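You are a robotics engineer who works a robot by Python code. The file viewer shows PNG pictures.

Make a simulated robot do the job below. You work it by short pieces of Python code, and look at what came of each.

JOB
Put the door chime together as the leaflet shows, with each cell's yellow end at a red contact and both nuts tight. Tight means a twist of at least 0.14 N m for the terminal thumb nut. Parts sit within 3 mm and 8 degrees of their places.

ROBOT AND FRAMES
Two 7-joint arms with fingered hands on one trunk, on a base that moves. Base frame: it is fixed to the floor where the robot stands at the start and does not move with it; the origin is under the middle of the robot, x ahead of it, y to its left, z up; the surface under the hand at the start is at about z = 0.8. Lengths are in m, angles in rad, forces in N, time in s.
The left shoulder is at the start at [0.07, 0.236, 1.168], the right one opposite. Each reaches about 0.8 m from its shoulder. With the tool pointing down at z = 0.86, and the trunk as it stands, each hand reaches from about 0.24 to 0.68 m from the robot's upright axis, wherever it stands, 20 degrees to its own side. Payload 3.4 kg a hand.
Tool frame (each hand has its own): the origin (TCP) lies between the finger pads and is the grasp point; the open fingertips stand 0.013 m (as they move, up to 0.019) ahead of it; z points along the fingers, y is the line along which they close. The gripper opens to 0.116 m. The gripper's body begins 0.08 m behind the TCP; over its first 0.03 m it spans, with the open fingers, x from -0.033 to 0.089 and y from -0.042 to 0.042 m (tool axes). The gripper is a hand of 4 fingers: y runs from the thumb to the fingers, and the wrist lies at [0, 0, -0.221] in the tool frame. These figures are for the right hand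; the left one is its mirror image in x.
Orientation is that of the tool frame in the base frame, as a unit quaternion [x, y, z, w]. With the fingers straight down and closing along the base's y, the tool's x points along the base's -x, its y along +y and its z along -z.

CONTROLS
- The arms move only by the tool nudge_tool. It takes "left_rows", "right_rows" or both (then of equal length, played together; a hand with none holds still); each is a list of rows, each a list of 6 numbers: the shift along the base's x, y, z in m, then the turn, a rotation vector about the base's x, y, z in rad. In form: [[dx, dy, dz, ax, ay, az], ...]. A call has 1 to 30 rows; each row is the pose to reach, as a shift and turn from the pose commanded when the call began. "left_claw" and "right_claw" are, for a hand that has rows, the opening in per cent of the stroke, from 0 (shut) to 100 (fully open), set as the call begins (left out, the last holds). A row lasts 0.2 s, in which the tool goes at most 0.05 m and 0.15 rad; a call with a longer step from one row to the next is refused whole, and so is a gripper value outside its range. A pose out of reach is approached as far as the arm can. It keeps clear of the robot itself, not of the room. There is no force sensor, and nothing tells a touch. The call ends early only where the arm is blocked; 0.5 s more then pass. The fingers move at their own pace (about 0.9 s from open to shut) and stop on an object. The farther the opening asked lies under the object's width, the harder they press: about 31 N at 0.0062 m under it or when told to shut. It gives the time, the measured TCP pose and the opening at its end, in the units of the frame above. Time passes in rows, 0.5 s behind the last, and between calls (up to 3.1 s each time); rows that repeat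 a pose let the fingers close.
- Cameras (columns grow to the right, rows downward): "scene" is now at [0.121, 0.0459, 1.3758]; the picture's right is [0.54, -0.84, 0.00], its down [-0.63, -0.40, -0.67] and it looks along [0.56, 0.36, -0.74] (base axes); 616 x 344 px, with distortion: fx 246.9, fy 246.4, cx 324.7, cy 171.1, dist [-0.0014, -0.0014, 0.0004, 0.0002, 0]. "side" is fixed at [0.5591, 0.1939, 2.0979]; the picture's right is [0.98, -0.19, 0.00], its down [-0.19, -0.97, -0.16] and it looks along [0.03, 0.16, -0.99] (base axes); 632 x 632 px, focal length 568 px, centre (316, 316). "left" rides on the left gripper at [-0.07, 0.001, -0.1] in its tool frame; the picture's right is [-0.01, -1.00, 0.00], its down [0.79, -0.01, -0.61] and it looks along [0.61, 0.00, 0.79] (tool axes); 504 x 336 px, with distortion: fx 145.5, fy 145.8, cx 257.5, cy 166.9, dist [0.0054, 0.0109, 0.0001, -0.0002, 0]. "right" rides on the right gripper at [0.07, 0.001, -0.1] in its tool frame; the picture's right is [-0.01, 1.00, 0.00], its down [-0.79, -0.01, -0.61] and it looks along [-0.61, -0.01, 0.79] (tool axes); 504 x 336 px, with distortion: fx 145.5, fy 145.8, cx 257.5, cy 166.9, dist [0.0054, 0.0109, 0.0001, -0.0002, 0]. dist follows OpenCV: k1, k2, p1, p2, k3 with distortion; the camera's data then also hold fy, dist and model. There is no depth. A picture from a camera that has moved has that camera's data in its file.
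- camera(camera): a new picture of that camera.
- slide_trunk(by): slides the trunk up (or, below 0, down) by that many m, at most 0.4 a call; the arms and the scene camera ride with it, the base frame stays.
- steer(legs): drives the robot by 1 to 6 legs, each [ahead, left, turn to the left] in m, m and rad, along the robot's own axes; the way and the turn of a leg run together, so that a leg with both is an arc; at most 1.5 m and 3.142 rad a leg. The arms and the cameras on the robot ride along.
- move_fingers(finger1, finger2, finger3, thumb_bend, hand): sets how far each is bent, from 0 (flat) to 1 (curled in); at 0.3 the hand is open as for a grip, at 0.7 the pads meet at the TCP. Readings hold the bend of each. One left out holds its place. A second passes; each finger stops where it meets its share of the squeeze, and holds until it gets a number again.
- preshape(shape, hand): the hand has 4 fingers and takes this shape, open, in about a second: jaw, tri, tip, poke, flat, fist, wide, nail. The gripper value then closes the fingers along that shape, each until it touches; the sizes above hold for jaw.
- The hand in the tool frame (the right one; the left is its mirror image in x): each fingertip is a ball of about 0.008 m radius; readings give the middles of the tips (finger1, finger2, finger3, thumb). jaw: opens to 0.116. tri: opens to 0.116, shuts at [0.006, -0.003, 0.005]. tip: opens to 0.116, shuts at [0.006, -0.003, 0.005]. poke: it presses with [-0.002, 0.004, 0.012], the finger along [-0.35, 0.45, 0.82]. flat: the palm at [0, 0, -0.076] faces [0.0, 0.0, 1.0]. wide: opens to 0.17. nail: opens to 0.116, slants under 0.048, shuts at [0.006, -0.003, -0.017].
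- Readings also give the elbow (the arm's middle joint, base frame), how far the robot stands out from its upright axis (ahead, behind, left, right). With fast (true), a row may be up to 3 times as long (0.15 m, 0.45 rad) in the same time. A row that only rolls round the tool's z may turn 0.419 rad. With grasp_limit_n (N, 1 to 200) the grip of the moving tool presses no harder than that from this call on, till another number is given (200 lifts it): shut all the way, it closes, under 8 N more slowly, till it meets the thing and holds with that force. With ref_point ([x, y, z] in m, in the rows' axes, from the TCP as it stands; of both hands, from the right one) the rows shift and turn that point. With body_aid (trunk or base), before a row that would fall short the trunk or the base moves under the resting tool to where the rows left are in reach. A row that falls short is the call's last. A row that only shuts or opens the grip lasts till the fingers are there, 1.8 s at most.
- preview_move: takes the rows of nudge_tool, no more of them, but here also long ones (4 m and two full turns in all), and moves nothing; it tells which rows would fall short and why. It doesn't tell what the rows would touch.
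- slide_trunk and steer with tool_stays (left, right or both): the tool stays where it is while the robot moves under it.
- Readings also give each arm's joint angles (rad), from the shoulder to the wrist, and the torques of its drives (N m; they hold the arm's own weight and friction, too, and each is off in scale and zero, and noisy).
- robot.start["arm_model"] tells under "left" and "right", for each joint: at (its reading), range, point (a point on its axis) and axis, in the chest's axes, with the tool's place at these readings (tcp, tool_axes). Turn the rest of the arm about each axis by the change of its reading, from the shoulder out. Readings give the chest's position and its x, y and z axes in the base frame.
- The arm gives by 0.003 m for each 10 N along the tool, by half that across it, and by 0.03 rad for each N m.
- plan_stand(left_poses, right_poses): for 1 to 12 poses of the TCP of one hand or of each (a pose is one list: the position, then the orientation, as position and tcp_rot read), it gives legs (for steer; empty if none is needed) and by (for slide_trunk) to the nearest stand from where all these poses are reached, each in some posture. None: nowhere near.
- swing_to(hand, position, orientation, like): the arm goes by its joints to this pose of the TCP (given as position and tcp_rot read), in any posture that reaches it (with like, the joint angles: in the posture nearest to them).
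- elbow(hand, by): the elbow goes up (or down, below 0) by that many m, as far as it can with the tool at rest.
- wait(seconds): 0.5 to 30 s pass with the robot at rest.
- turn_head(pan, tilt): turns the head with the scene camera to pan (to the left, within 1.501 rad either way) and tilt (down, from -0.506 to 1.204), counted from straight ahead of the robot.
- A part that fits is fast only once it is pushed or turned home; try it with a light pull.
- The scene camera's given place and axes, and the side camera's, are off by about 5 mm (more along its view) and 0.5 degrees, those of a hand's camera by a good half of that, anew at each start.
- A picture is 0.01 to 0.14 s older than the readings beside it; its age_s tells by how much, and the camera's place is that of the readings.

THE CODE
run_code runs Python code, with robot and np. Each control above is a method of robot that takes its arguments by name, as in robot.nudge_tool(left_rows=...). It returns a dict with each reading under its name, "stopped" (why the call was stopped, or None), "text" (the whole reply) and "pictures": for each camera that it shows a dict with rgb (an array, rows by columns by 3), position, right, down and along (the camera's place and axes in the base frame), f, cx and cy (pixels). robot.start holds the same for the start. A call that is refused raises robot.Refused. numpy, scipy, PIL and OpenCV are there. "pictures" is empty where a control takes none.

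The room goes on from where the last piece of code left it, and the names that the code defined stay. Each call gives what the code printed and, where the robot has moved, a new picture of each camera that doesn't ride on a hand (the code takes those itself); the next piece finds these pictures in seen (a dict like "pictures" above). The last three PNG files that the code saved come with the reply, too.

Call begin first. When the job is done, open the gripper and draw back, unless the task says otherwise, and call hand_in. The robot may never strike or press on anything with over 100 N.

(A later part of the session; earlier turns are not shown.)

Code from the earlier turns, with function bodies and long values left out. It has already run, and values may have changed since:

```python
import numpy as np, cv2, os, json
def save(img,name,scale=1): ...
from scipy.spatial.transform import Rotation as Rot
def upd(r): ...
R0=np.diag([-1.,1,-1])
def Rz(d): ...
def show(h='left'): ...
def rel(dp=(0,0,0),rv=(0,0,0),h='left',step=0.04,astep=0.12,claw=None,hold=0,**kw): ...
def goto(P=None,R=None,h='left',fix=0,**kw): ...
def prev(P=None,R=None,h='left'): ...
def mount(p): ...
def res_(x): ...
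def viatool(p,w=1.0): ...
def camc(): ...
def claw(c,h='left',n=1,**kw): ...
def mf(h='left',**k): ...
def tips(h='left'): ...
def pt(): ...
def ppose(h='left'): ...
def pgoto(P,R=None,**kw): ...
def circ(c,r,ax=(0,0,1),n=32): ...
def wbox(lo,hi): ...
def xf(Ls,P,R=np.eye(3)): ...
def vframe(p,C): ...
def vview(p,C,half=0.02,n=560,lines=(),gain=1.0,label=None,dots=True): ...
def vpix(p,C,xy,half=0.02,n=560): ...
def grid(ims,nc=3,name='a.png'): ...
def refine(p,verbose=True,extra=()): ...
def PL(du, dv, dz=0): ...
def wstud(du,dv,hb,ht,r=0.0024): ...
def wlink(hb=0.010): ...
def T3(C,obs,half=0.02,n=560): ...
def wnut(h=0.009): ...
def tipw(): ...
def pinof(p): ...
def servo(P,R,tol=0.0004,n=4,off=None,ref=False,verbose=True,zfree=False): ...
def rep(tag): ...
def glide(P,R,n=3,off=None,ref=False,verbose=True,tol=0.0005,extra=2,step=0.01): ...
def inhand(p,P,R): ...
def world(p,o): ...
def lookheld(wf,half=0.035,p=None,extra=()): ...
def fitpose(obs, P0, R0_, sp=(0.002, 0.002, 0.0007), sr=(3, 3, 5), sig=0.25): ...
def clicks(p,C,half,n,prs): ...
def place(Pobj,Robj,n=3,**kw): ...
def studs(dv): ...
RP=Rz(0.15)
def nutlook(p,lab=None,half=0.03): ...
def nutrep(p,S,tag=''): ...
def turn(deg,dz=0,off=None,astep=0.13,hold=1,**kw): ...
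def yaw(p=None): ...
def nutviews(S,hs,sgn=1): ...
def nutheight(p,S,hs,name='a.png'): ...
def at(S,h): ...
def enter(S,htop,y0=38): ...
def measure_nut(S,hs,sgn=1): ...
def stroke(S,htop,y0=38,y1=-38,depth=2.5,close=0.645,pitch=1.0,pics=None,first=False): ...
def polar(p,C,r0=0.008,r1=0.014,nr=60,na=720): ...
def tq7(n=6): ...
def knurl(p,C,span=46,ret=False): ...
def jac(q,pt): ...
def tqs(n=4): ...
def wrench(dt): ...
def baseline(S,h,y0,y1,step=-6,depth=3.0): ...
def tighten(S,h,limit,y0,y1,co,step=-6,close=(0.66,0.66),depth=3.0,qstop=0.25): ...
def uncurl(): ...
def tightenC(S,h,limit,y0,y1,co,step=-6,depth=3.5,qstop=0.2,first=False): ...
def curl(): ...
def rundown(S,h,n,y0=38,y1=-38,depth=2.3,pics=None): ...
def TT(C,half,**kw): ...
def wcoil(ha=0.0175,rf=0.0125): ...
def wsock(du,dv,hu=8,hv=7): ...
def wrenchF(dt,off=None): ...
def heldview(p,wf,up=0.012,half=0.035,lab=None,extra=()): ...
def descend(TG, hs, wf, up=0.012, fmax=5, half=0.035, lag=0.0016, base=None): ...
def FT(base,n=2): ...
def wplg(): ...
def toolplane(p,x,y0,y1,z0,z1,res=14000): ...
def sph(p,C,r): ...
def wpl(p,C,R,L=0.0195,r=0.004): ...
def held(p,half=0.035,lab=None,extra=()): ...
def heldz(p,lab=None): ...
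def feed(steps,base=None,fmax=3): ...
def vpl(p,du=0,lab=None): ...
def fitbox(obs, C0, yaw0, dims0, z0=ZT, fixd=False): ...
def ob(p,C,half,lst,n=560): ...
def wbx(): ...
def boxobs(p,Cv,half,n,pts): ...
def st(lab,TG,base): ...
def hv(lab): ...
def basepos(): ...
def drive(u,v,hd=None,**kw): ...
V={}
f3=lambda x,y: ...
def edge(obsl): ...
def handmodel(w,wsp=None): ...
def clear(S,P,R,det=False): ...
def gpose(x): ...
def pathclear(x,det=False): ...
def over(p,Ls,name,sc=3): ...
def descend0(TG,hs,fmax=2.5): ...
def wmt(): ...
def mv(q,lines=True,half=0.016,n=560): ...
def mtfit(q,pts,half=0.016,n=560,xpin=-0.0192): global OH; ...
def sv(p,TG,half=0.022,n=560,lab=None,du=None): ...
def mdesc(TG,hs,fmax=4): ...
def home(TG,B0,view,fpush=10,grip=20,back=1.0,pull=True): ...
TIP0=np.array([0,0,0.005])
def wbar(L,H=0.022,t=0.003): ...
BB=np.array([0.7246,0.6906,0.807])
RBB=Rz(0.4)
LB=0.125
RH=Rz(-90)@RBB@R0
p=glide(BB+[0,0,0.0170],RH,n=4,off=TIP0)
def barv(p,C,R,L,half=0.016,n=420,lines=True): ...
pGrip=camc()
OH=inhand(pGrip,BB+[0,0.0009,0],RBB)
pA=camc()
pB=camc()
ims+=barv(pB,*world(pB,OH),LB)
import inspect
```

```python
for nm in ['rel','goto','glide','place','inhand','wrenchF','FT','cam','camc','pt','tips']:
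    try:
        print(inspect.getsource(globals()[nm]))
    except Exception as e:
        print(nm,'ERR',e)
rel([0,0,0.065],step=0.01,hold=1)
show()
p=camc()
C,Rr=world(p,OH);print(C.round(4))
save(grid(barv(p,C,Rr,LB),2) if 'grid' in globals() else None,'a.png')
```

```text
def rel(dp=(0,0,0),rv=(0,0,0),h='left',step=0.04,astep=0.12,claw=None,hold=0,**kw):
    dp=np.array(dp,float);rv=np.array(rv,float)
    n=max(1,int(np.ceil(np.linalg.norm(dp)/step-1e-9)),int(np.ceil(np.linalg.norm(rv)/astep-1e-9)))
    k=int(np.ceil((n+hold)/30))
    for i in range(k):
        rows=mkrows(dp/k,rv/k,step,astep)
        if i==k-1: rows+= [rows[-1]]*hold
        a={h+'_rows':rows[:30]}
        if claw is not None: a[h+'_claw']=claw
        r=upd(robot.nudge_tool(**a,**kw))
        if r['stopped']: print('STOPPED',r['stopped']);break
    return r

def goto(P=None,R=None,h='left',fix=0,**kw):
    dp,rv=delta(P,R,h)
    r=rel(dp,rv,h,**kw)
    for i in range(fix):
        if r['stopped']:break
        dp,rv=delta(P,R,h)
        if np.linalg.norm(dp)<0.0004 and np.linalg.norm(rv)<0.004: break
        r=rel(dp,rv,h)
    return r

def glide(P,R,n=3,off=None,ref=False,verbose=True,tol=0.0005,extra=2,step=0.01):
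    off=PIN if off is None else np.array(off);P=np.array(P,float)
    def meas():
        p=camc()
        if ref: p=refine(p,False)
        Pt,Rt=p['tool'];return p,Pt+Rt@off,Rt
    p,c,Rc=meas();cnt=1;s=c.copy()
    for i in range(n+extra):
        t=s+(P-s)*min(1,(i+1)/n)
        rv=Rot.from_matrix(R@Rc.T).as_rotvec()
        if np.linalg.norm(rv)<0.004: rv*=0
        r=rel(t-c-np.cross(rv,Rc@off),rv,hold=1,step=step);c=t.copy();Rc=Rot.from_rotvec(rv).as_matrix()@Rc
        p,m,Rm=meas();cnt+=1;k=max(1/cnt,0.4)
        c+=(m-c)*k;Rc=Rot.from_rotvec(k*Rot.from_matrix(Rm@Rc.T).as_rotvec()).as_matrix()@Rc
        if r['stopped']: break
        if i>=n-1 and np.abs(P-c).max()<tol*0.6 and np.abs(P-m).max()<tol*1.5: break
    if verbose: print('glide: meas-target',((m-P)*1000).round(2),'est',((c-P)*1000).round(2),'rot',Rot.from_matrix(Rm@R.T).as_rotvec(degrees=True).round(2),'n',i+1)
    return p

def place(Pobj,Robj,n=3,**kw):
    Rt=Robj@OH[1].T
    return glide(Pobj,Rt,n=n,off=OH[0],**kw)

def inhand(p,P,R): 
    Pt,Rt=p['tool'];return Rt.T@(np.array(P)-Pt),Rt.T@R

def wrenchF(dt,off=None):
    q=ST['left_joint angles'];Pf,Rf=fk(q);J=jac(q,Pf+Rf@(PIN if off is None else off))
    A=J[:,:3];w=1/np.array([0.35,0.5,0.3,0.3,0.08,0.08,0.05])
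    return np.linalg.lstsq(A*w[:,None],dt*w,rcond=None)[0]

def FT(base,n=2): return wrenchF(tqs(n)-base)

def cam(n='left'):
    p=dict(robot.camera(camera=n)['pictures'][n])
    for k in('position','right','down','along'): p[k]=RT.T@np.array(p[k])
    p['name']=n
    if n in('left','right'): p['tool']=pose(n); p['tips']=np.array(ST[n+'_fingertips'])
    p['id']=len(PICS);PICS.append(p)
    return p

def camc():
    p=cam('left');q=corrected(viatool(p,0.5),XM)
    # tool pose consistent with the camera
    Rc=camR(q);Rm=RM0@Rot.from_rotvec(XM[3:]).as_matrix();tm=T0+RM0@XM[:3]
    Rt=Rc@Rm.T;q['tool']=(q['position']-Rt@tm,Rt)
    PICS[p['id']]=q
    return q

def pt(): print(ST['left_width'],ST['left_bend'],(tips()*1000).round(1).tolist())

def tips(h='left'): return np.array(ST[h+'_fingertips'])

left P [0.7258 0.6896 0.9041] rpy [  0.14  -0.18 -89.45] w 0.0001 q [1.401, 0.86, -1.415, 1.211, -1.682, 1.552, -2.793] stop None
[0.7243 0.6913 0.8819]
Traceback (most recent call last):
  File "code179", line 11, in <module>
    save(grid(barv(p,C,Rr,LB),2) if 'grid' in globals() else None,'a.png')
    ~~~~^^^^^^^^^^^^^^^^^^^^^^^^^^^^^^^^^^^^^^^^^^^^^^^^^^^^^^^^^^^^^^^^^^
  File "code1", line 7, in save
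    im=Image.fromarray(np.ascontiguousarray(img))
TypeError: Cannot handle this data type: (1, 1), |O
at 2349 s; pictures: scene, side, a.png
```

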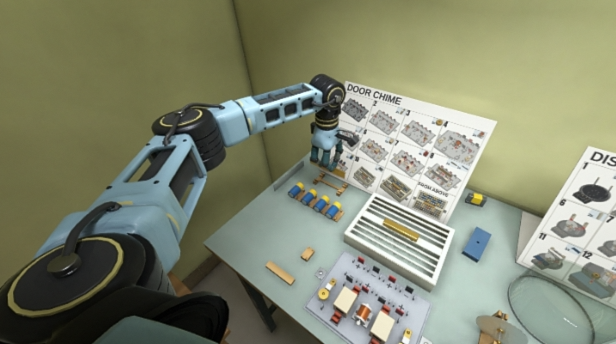

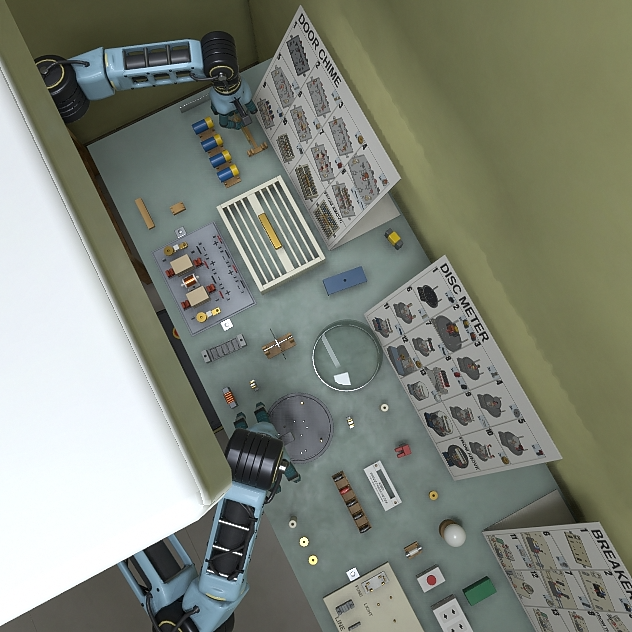

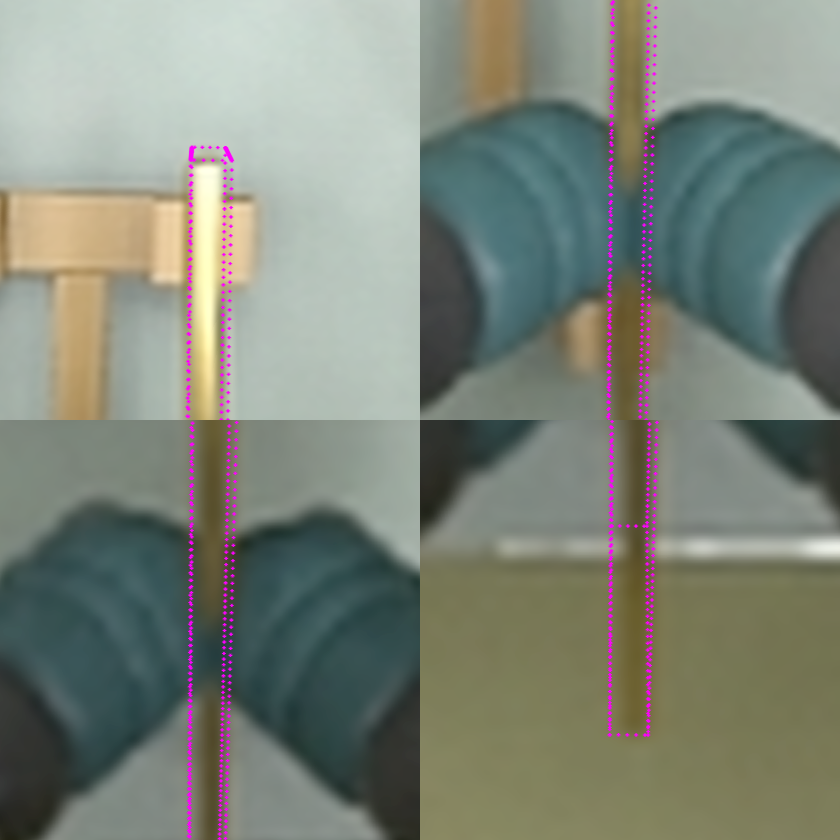

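```python
rel([0,0,0.02],step=0.01,hold=1)
drive(0.07,0.32,0)
show()
TGB=PL(34.2,0.1,4)
print(TGB)
```

```text
base [ 0.069  0.317 -0.156] None
left P [0.6355 0.6688 0.9233] rpy [ -0.02  -0.16 -89.51] w 0.0001 q [1.435, 0.864, -1.403, 1.22, -1.674, 1.595, -2.789] stop None
[0.4942 0.4204 0.8113]
at 2351 s; pictures: scene, side
```

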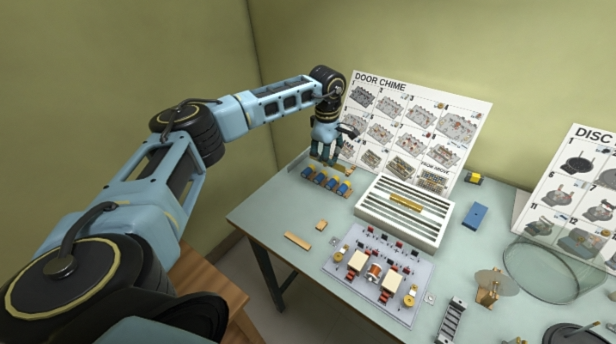

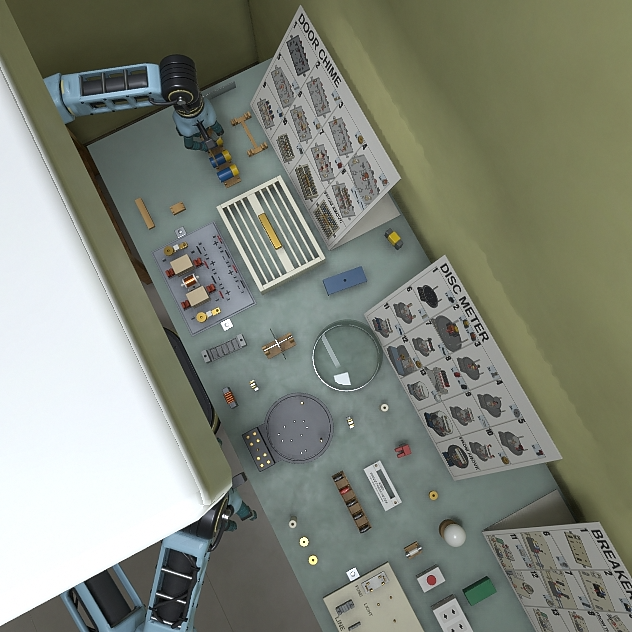

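```python
Rt=RP@OH[1].T
Pt=TGB+[0,0,0.085]-Rt@OH[0]
print(Pt, Rot.from_matrix(Rt@R0.T).as_euler('xyz',degrees=True))
prev(Pt,Rt)
goto(Pt,Rt,step=0.025);show()
p=place(TGB+[0,0,0.045],RP,n=3,ref=True)
show()
over(p,xf(wbar(LB),*world(p,OH))+xf(wbar(LB),TGB,RP),'b.png')
grid(barv(p,*world(p,OH),LB,lines=False),2)
```

```text
[0.4947 0.419  0.9186] [  0.0976  -0.1668 -89.6939]
every row is in reach
left fingertips at the last pose, as now bent (base frame): [[0.365, 0.526, 0.916], [0.354, 0.563, 0.915], [0.342, 0.559, 0.916], [0.353, 0.523, 0.916]]
left P [0.4941 0.4189 0.9198] rpy [  0.07  -0.09 -89.61] w 0.0001 q [1.375, 0.649, -1.422, 1.922, -1.71, 1.649, -1.878] stop None
glide: meas-target [ 0.36 -0.5  -0.68] est [ 0.14 -0.2  -0.27] rot [-0.06 -0.02  0.09] n 3
left P [0.4946 0.4192 0.878 ] rpy [  0.04  -0.25 -89.61] w 0.0001 q [1.307, 0.646, -1.477, 1.895, -1.792, 1.571, -1.895] stop None
at 2357 s; pictures: scene, side, b.png, a.png
```

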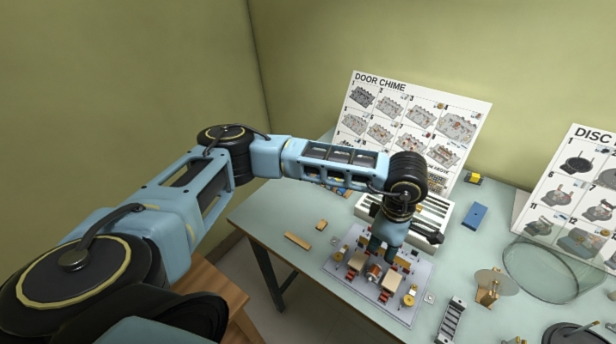

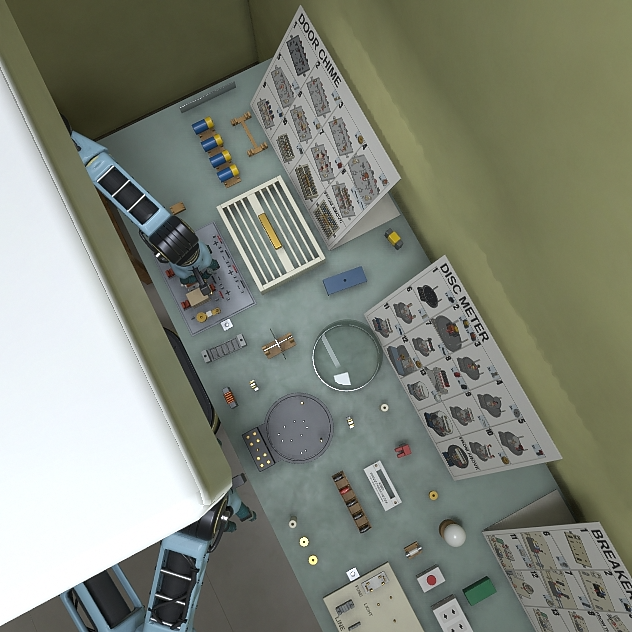

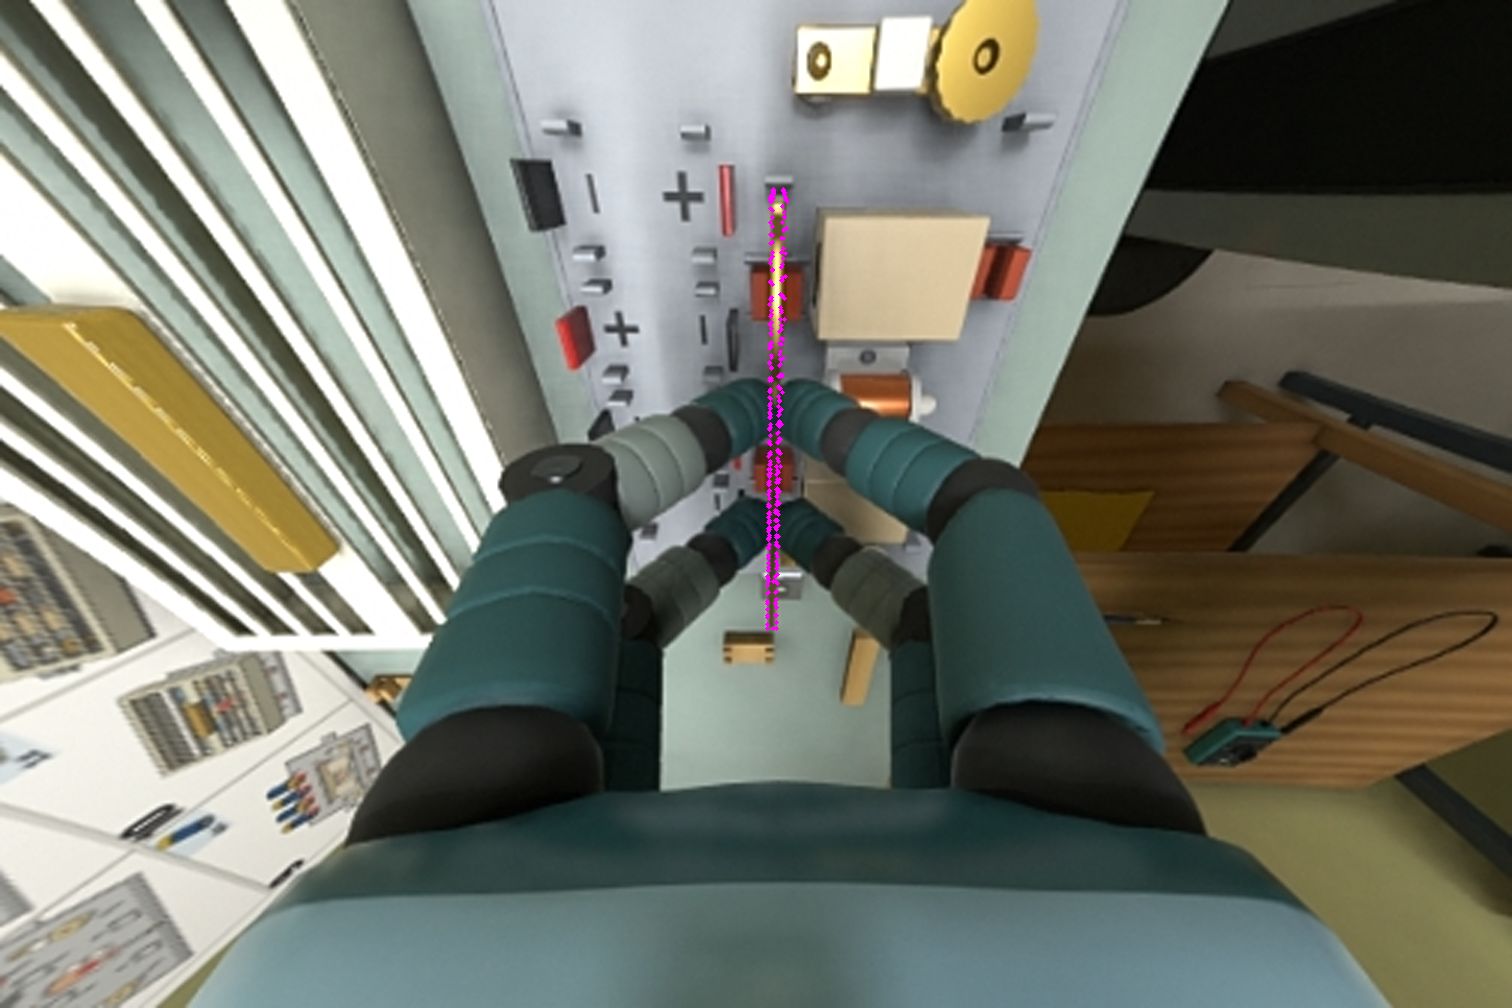

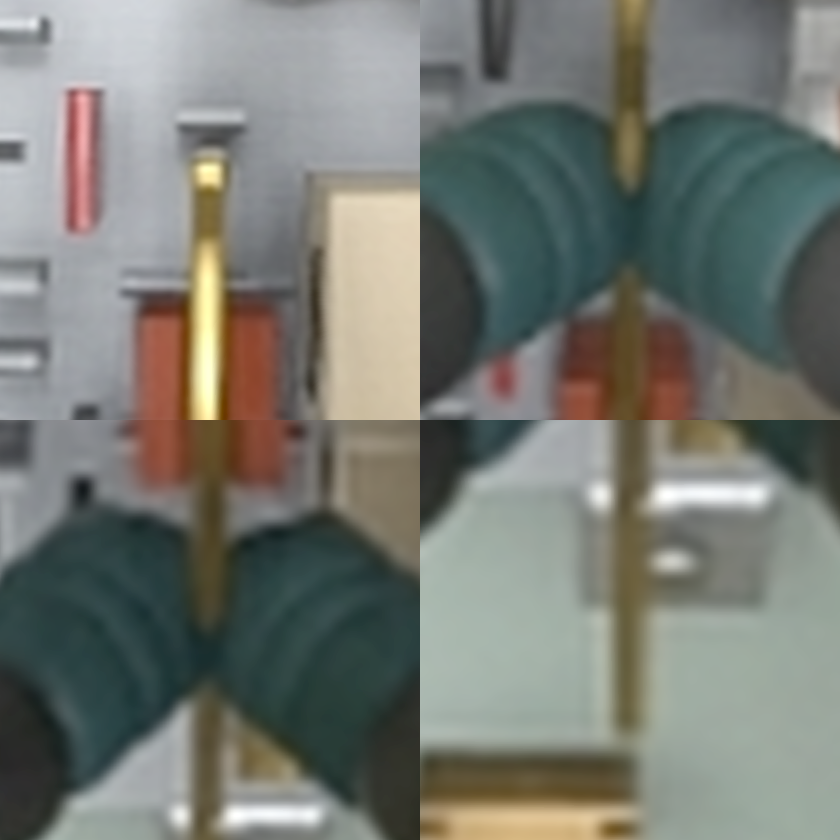

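```python
p=place(TGB+[0,0,0.016],RP,n=4,ref=True)
C,Rr=world(p,OH);print(((C-TGB)*1000).round(2))
def barv2(p,TG,L,dm,lines=True,half=0.014,n=500):
    C,Rr=world(p,OH)
    W=xf(wbar(L),C,Rr) if lines else []
    s=1 if (p['position']-C)@RP[:,1]>0 else -1
    return [vview(p,TG+RP@[0,s*k,z],half,n=n,lines=W,gain=1.3) for k,z in((L/2,0.008),(dm,0.012),(-dm,0.012))]
grid(barv2(p,TGB,LB,0.035,False)+barv2(p,TGB,LB,0.035,True),3)
```

```text
glide: meas-target [ 0.51  0.37 -0.  ] est [ 0.2   0.15 -0.  ] rot [-0.03 -0.03  0.12] n 4
[ 0.51  0.37 16.  ]
at 2360 s; pictures: scene, side, a.png
```

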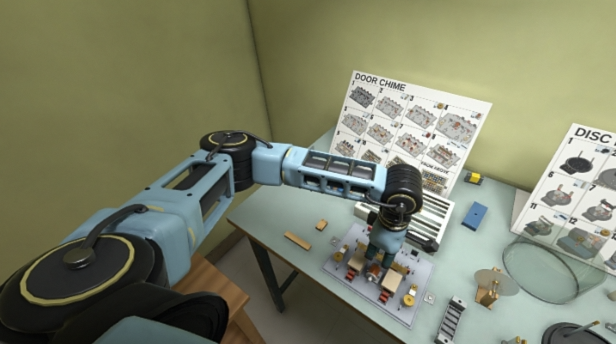

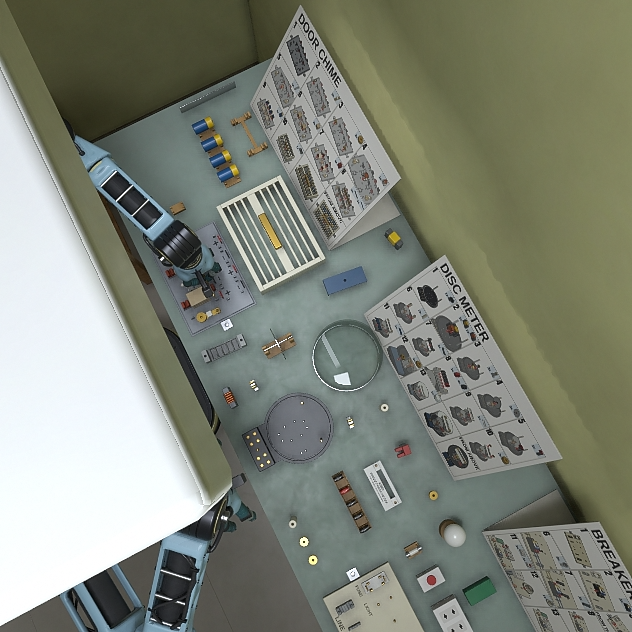

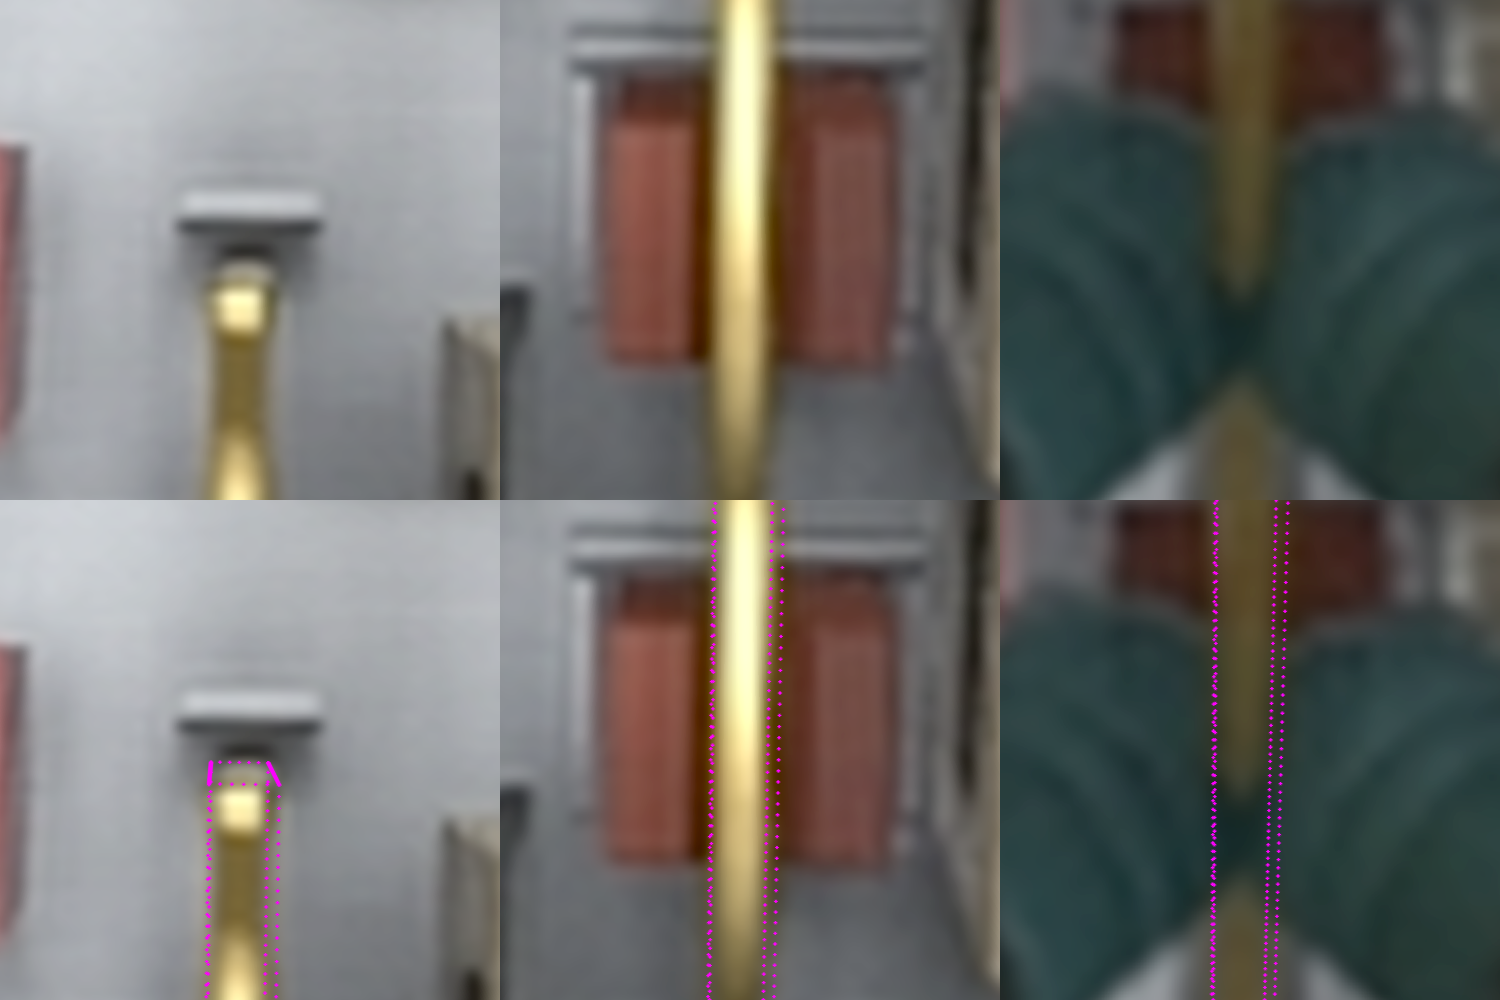

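```python
rel([-0.0004,-0.0002,-0.002],hold=1,step=0.002)
B0=tqs(3)
p,F=st('h14',TGB,B0)
ims=barv2(p,TGB,LB,0.035,False)
for h in (12,10,8,6.5,5):
    C,_=world(p,OH)
    rel([0,0,-(0.002 if h>7 else 0.0015)],hold=1,step=0.002)
    p,F=st('h%.1f'%h,TGB,B0)
    if -F[2]>3.5: break
ims+=barv2(p,TGB,LB,0.035,True)
grid(ims,3)
```

```text
h14 obj-target [-0.73  0.16 14.21] F [-0.  -0.   0.3] [[-19.6, 6.2, 4.5], [-19.9, -7.0, 4.4]]
h12.0 obj-target [-0.49 -0.22 12.13] F [-1.6 -0.2 -0.4] [[-19.6, 6.2, 4.5], [-19.9, -7.0, 4.4]]
h10.0 obj-target [-0.5 -0.5 11.3] F [-2.  -0.7 -2.5] [[-19.6, 6.2, 4.5], [-19.9, -7.0, 4.4]]
h8.0 obj-target [-0.03 -0.42  8.09] F [-0.7 -0.2 -0.8] [[-19.6, 6.2, 4.5], [-19.9, -7.0, 4.4]]
h6.5 obj-target [-0.66 -0.31  7.71] F [-2.2  0.1 -1.5] [[-19.6, 6.2, 4.5], [-19.9, -7.0, 4.4]]
h5.0 obj-target [-0.57 -0.52  6.1 ] F [-2.3 -0.6 -1.4] [[-19.6, 6.2, 4.5], [-19.9, -7.0, 4.4]]
at 2367 s; pictures: scene, side, a.png
```

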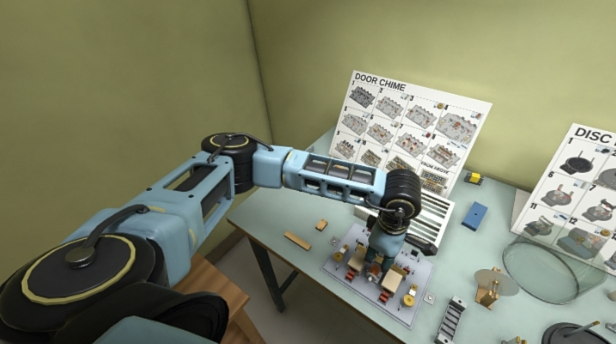

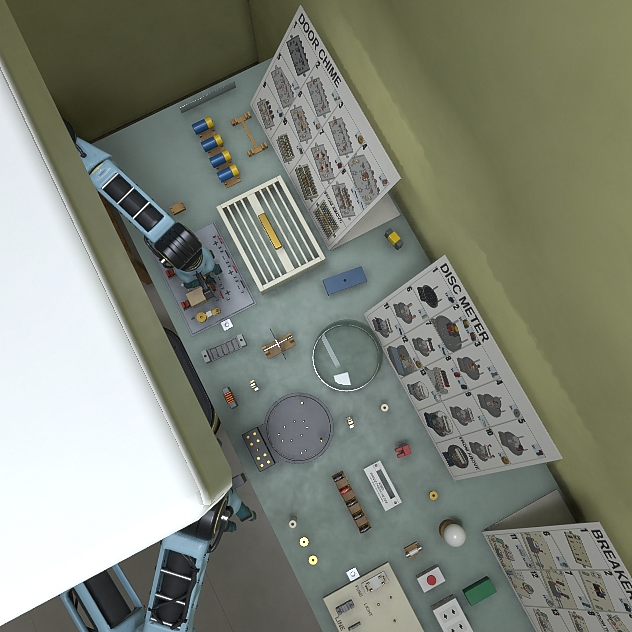

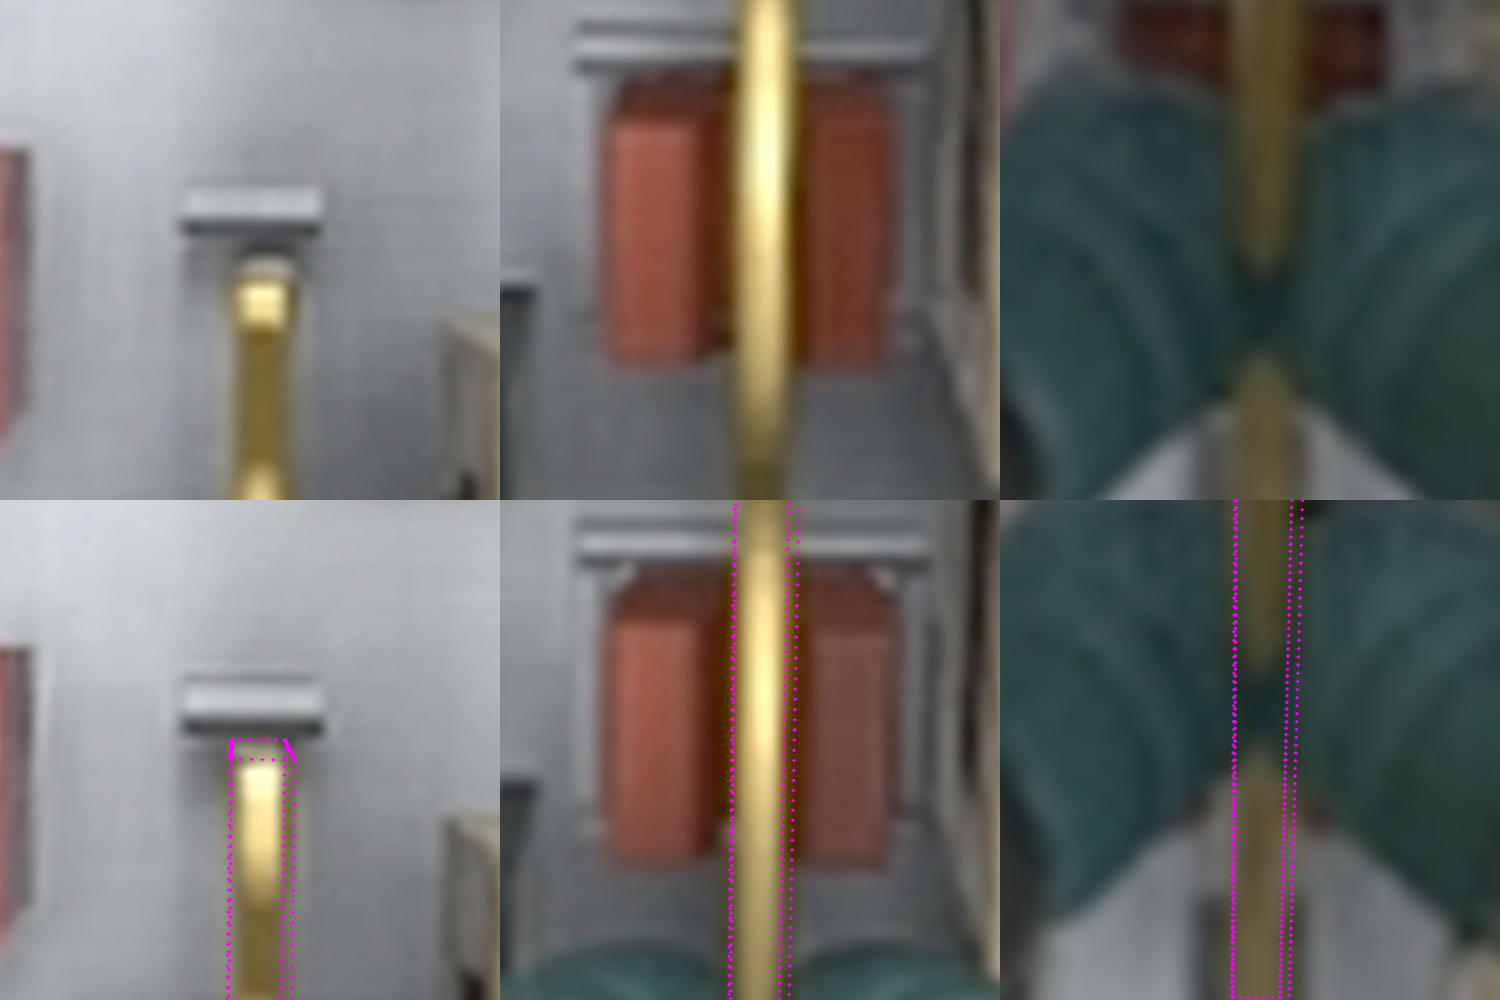

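```python
rel([0.0005,0.0003,-0.0012],hold=1,step=0.002)
p,F=st('a',TGB,B0)
for k in range(5):
    rel([0,0,-0.001],hold=1,step=0.002)
    p,F=st('k%d'%k,TGB,B0)
    if -F[2]>4.5: break
ims=barv2(p,TGB,LB,0.035,False)+barv2(p,TGB,LB,0.035,True)
grid(ims,3)
over(p,[],'b.png')
```

```text
a obj-target [-0.22 -0.36  4.96] F [-0.9 -0.5 -1.7] [[-19.6, 6.2, 4.5], [-19.9, -7.0, 4.4]]
k0 obj-target [-0.19  0.06  4.14] F [-1.   0.9 -2.9] [[-19.6, 6.2, 4.5], [-19.3, -7.4, 4.6]]
k1 obj-target [-0.3  -0.08  4.08] F [-1.1 -0.8 -6.4] [[-19.6, 6.2, 4.5], [-19.3, -7.4, 4.6]]
at 2370 s; pictures: scene, side, a.png, b.png
```

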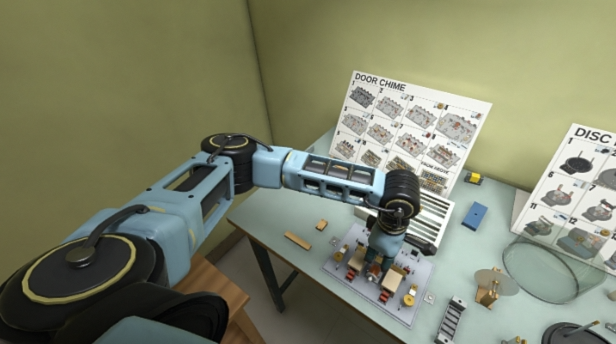

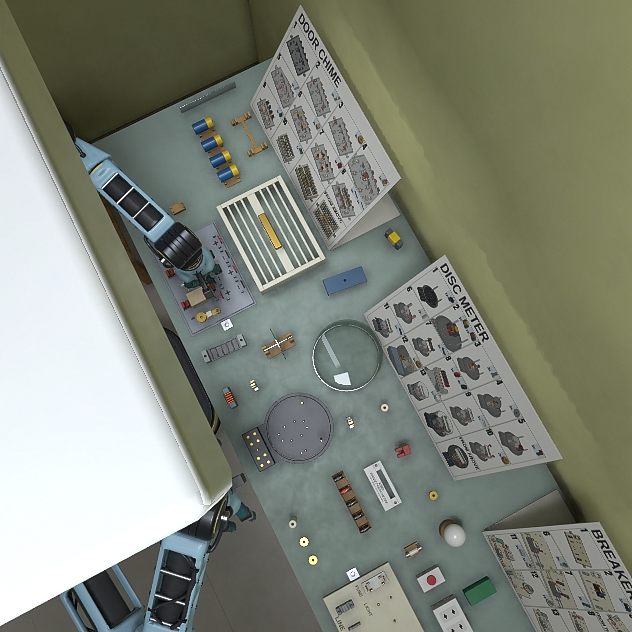

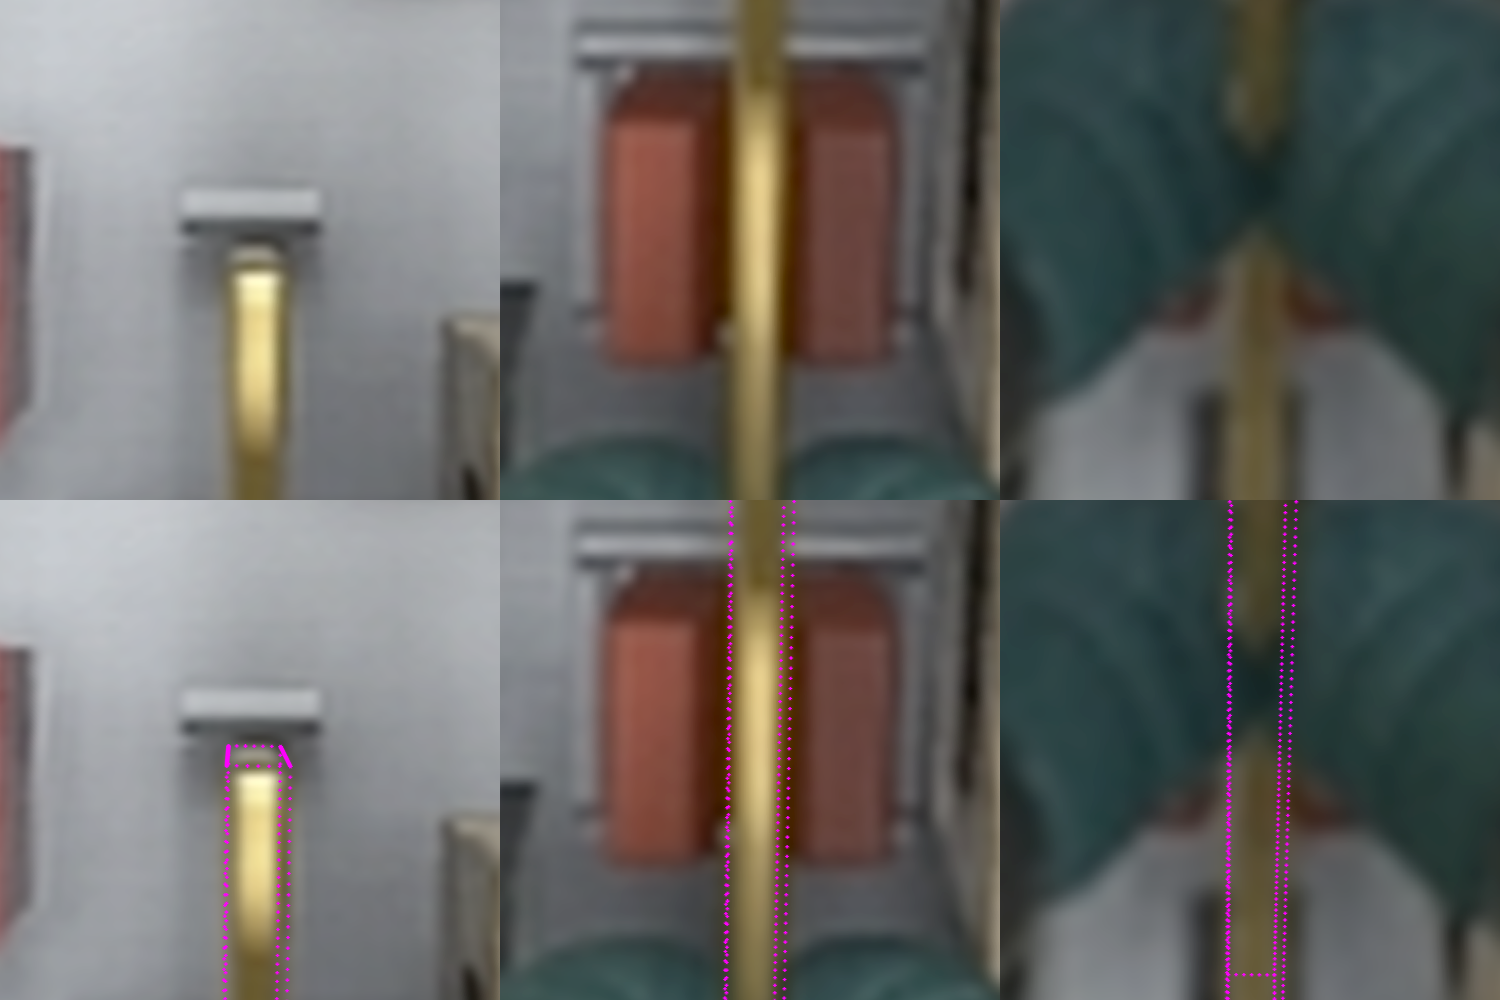

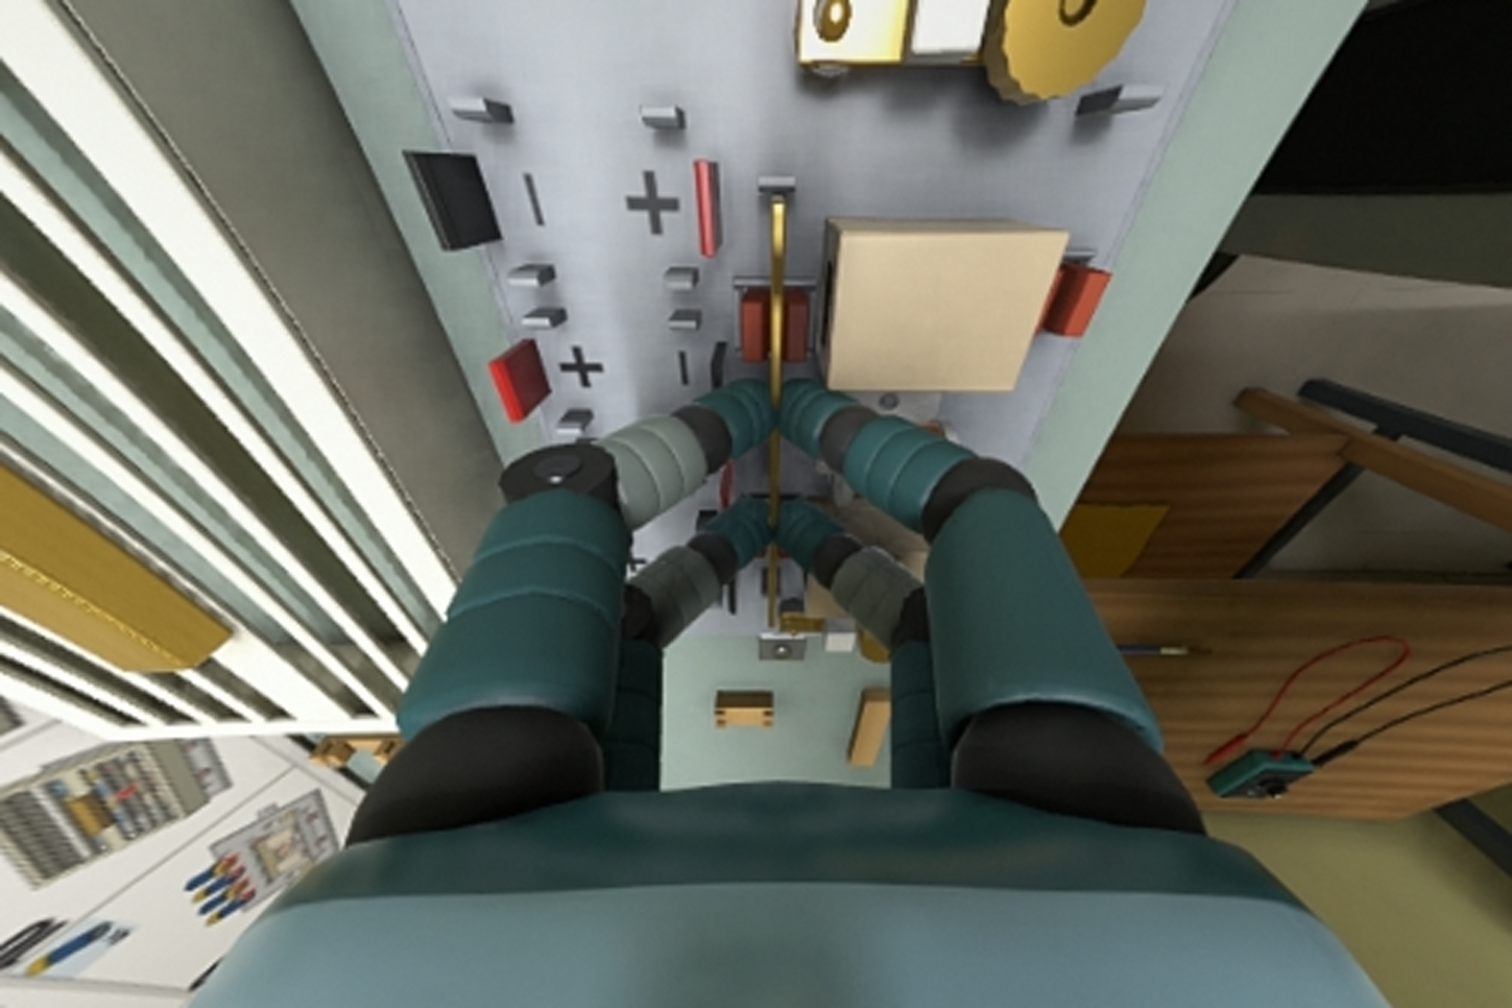

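```python
rel([0,0,0.0016],hold=1,step=0.002)
p,F=st('unload',TGB,B0)
claw(4,n=4);pt()
p,F=st('open',TGB,B0)
ims=barv2(p,TGB,LB,0.035,False)
for k in range(3):
    rel([0,0,0.004],hold=1,step=0.002);p,F=st('up',TGB,B0)
rel([0,0,0.012],hold=1,step=0.004);p=refine(camc())
ims+=barv2(p,TGB,LB,0.035,False)
grid(ims,3)
over(p,xf(wbar(LB),TGB,RP),'b.png')
```

```text
unload obj-target [-0.36 -0.22  4.42] F [-1.5 -0.5 -2.5] [[-19.6, 6.2, 4.5], [-19.3, -7.4, 4.6]]
0.0038 [0.69, 0.69, 0.7, 0.69] [[-18.5, 10.6, 4.0], [18.9, 10.3, 4.4], [18.9, -8.0, 4.5], [-18.1, -10.8, 5.4]]
open obj-target [-1.18  0.09  4.41] F [ 2.4 -0.9 -2.6] [[-18.5, 10.6, 4.0], [-19.5, -11.5, 5.6]]
up obj-target [-0.27  0.2   7.23] F [ 0.3 -1.1 -0.6] [[-18.5, 10.6, 4.0], [-19.3, -11.2, 4.9]]
up obj-target [-0.56  0.21 12.05] F [-0.2 -0.6  0.2] [[-18.5, 10.6, 4.0], [-18.0, -10.8, 5.8]]
up obj-target [-0.5  -0.33 15.65] F [-0.3  0.   0.1] [[-18.8, 10.0, 5.4], [-18.0, -10.9, 4.2]]
refine 4 [-0.17 -0.19 -0.15] [-0.02  0.    0.04]
at 2379 s; pictures: scene, side, a.png, b.png
```

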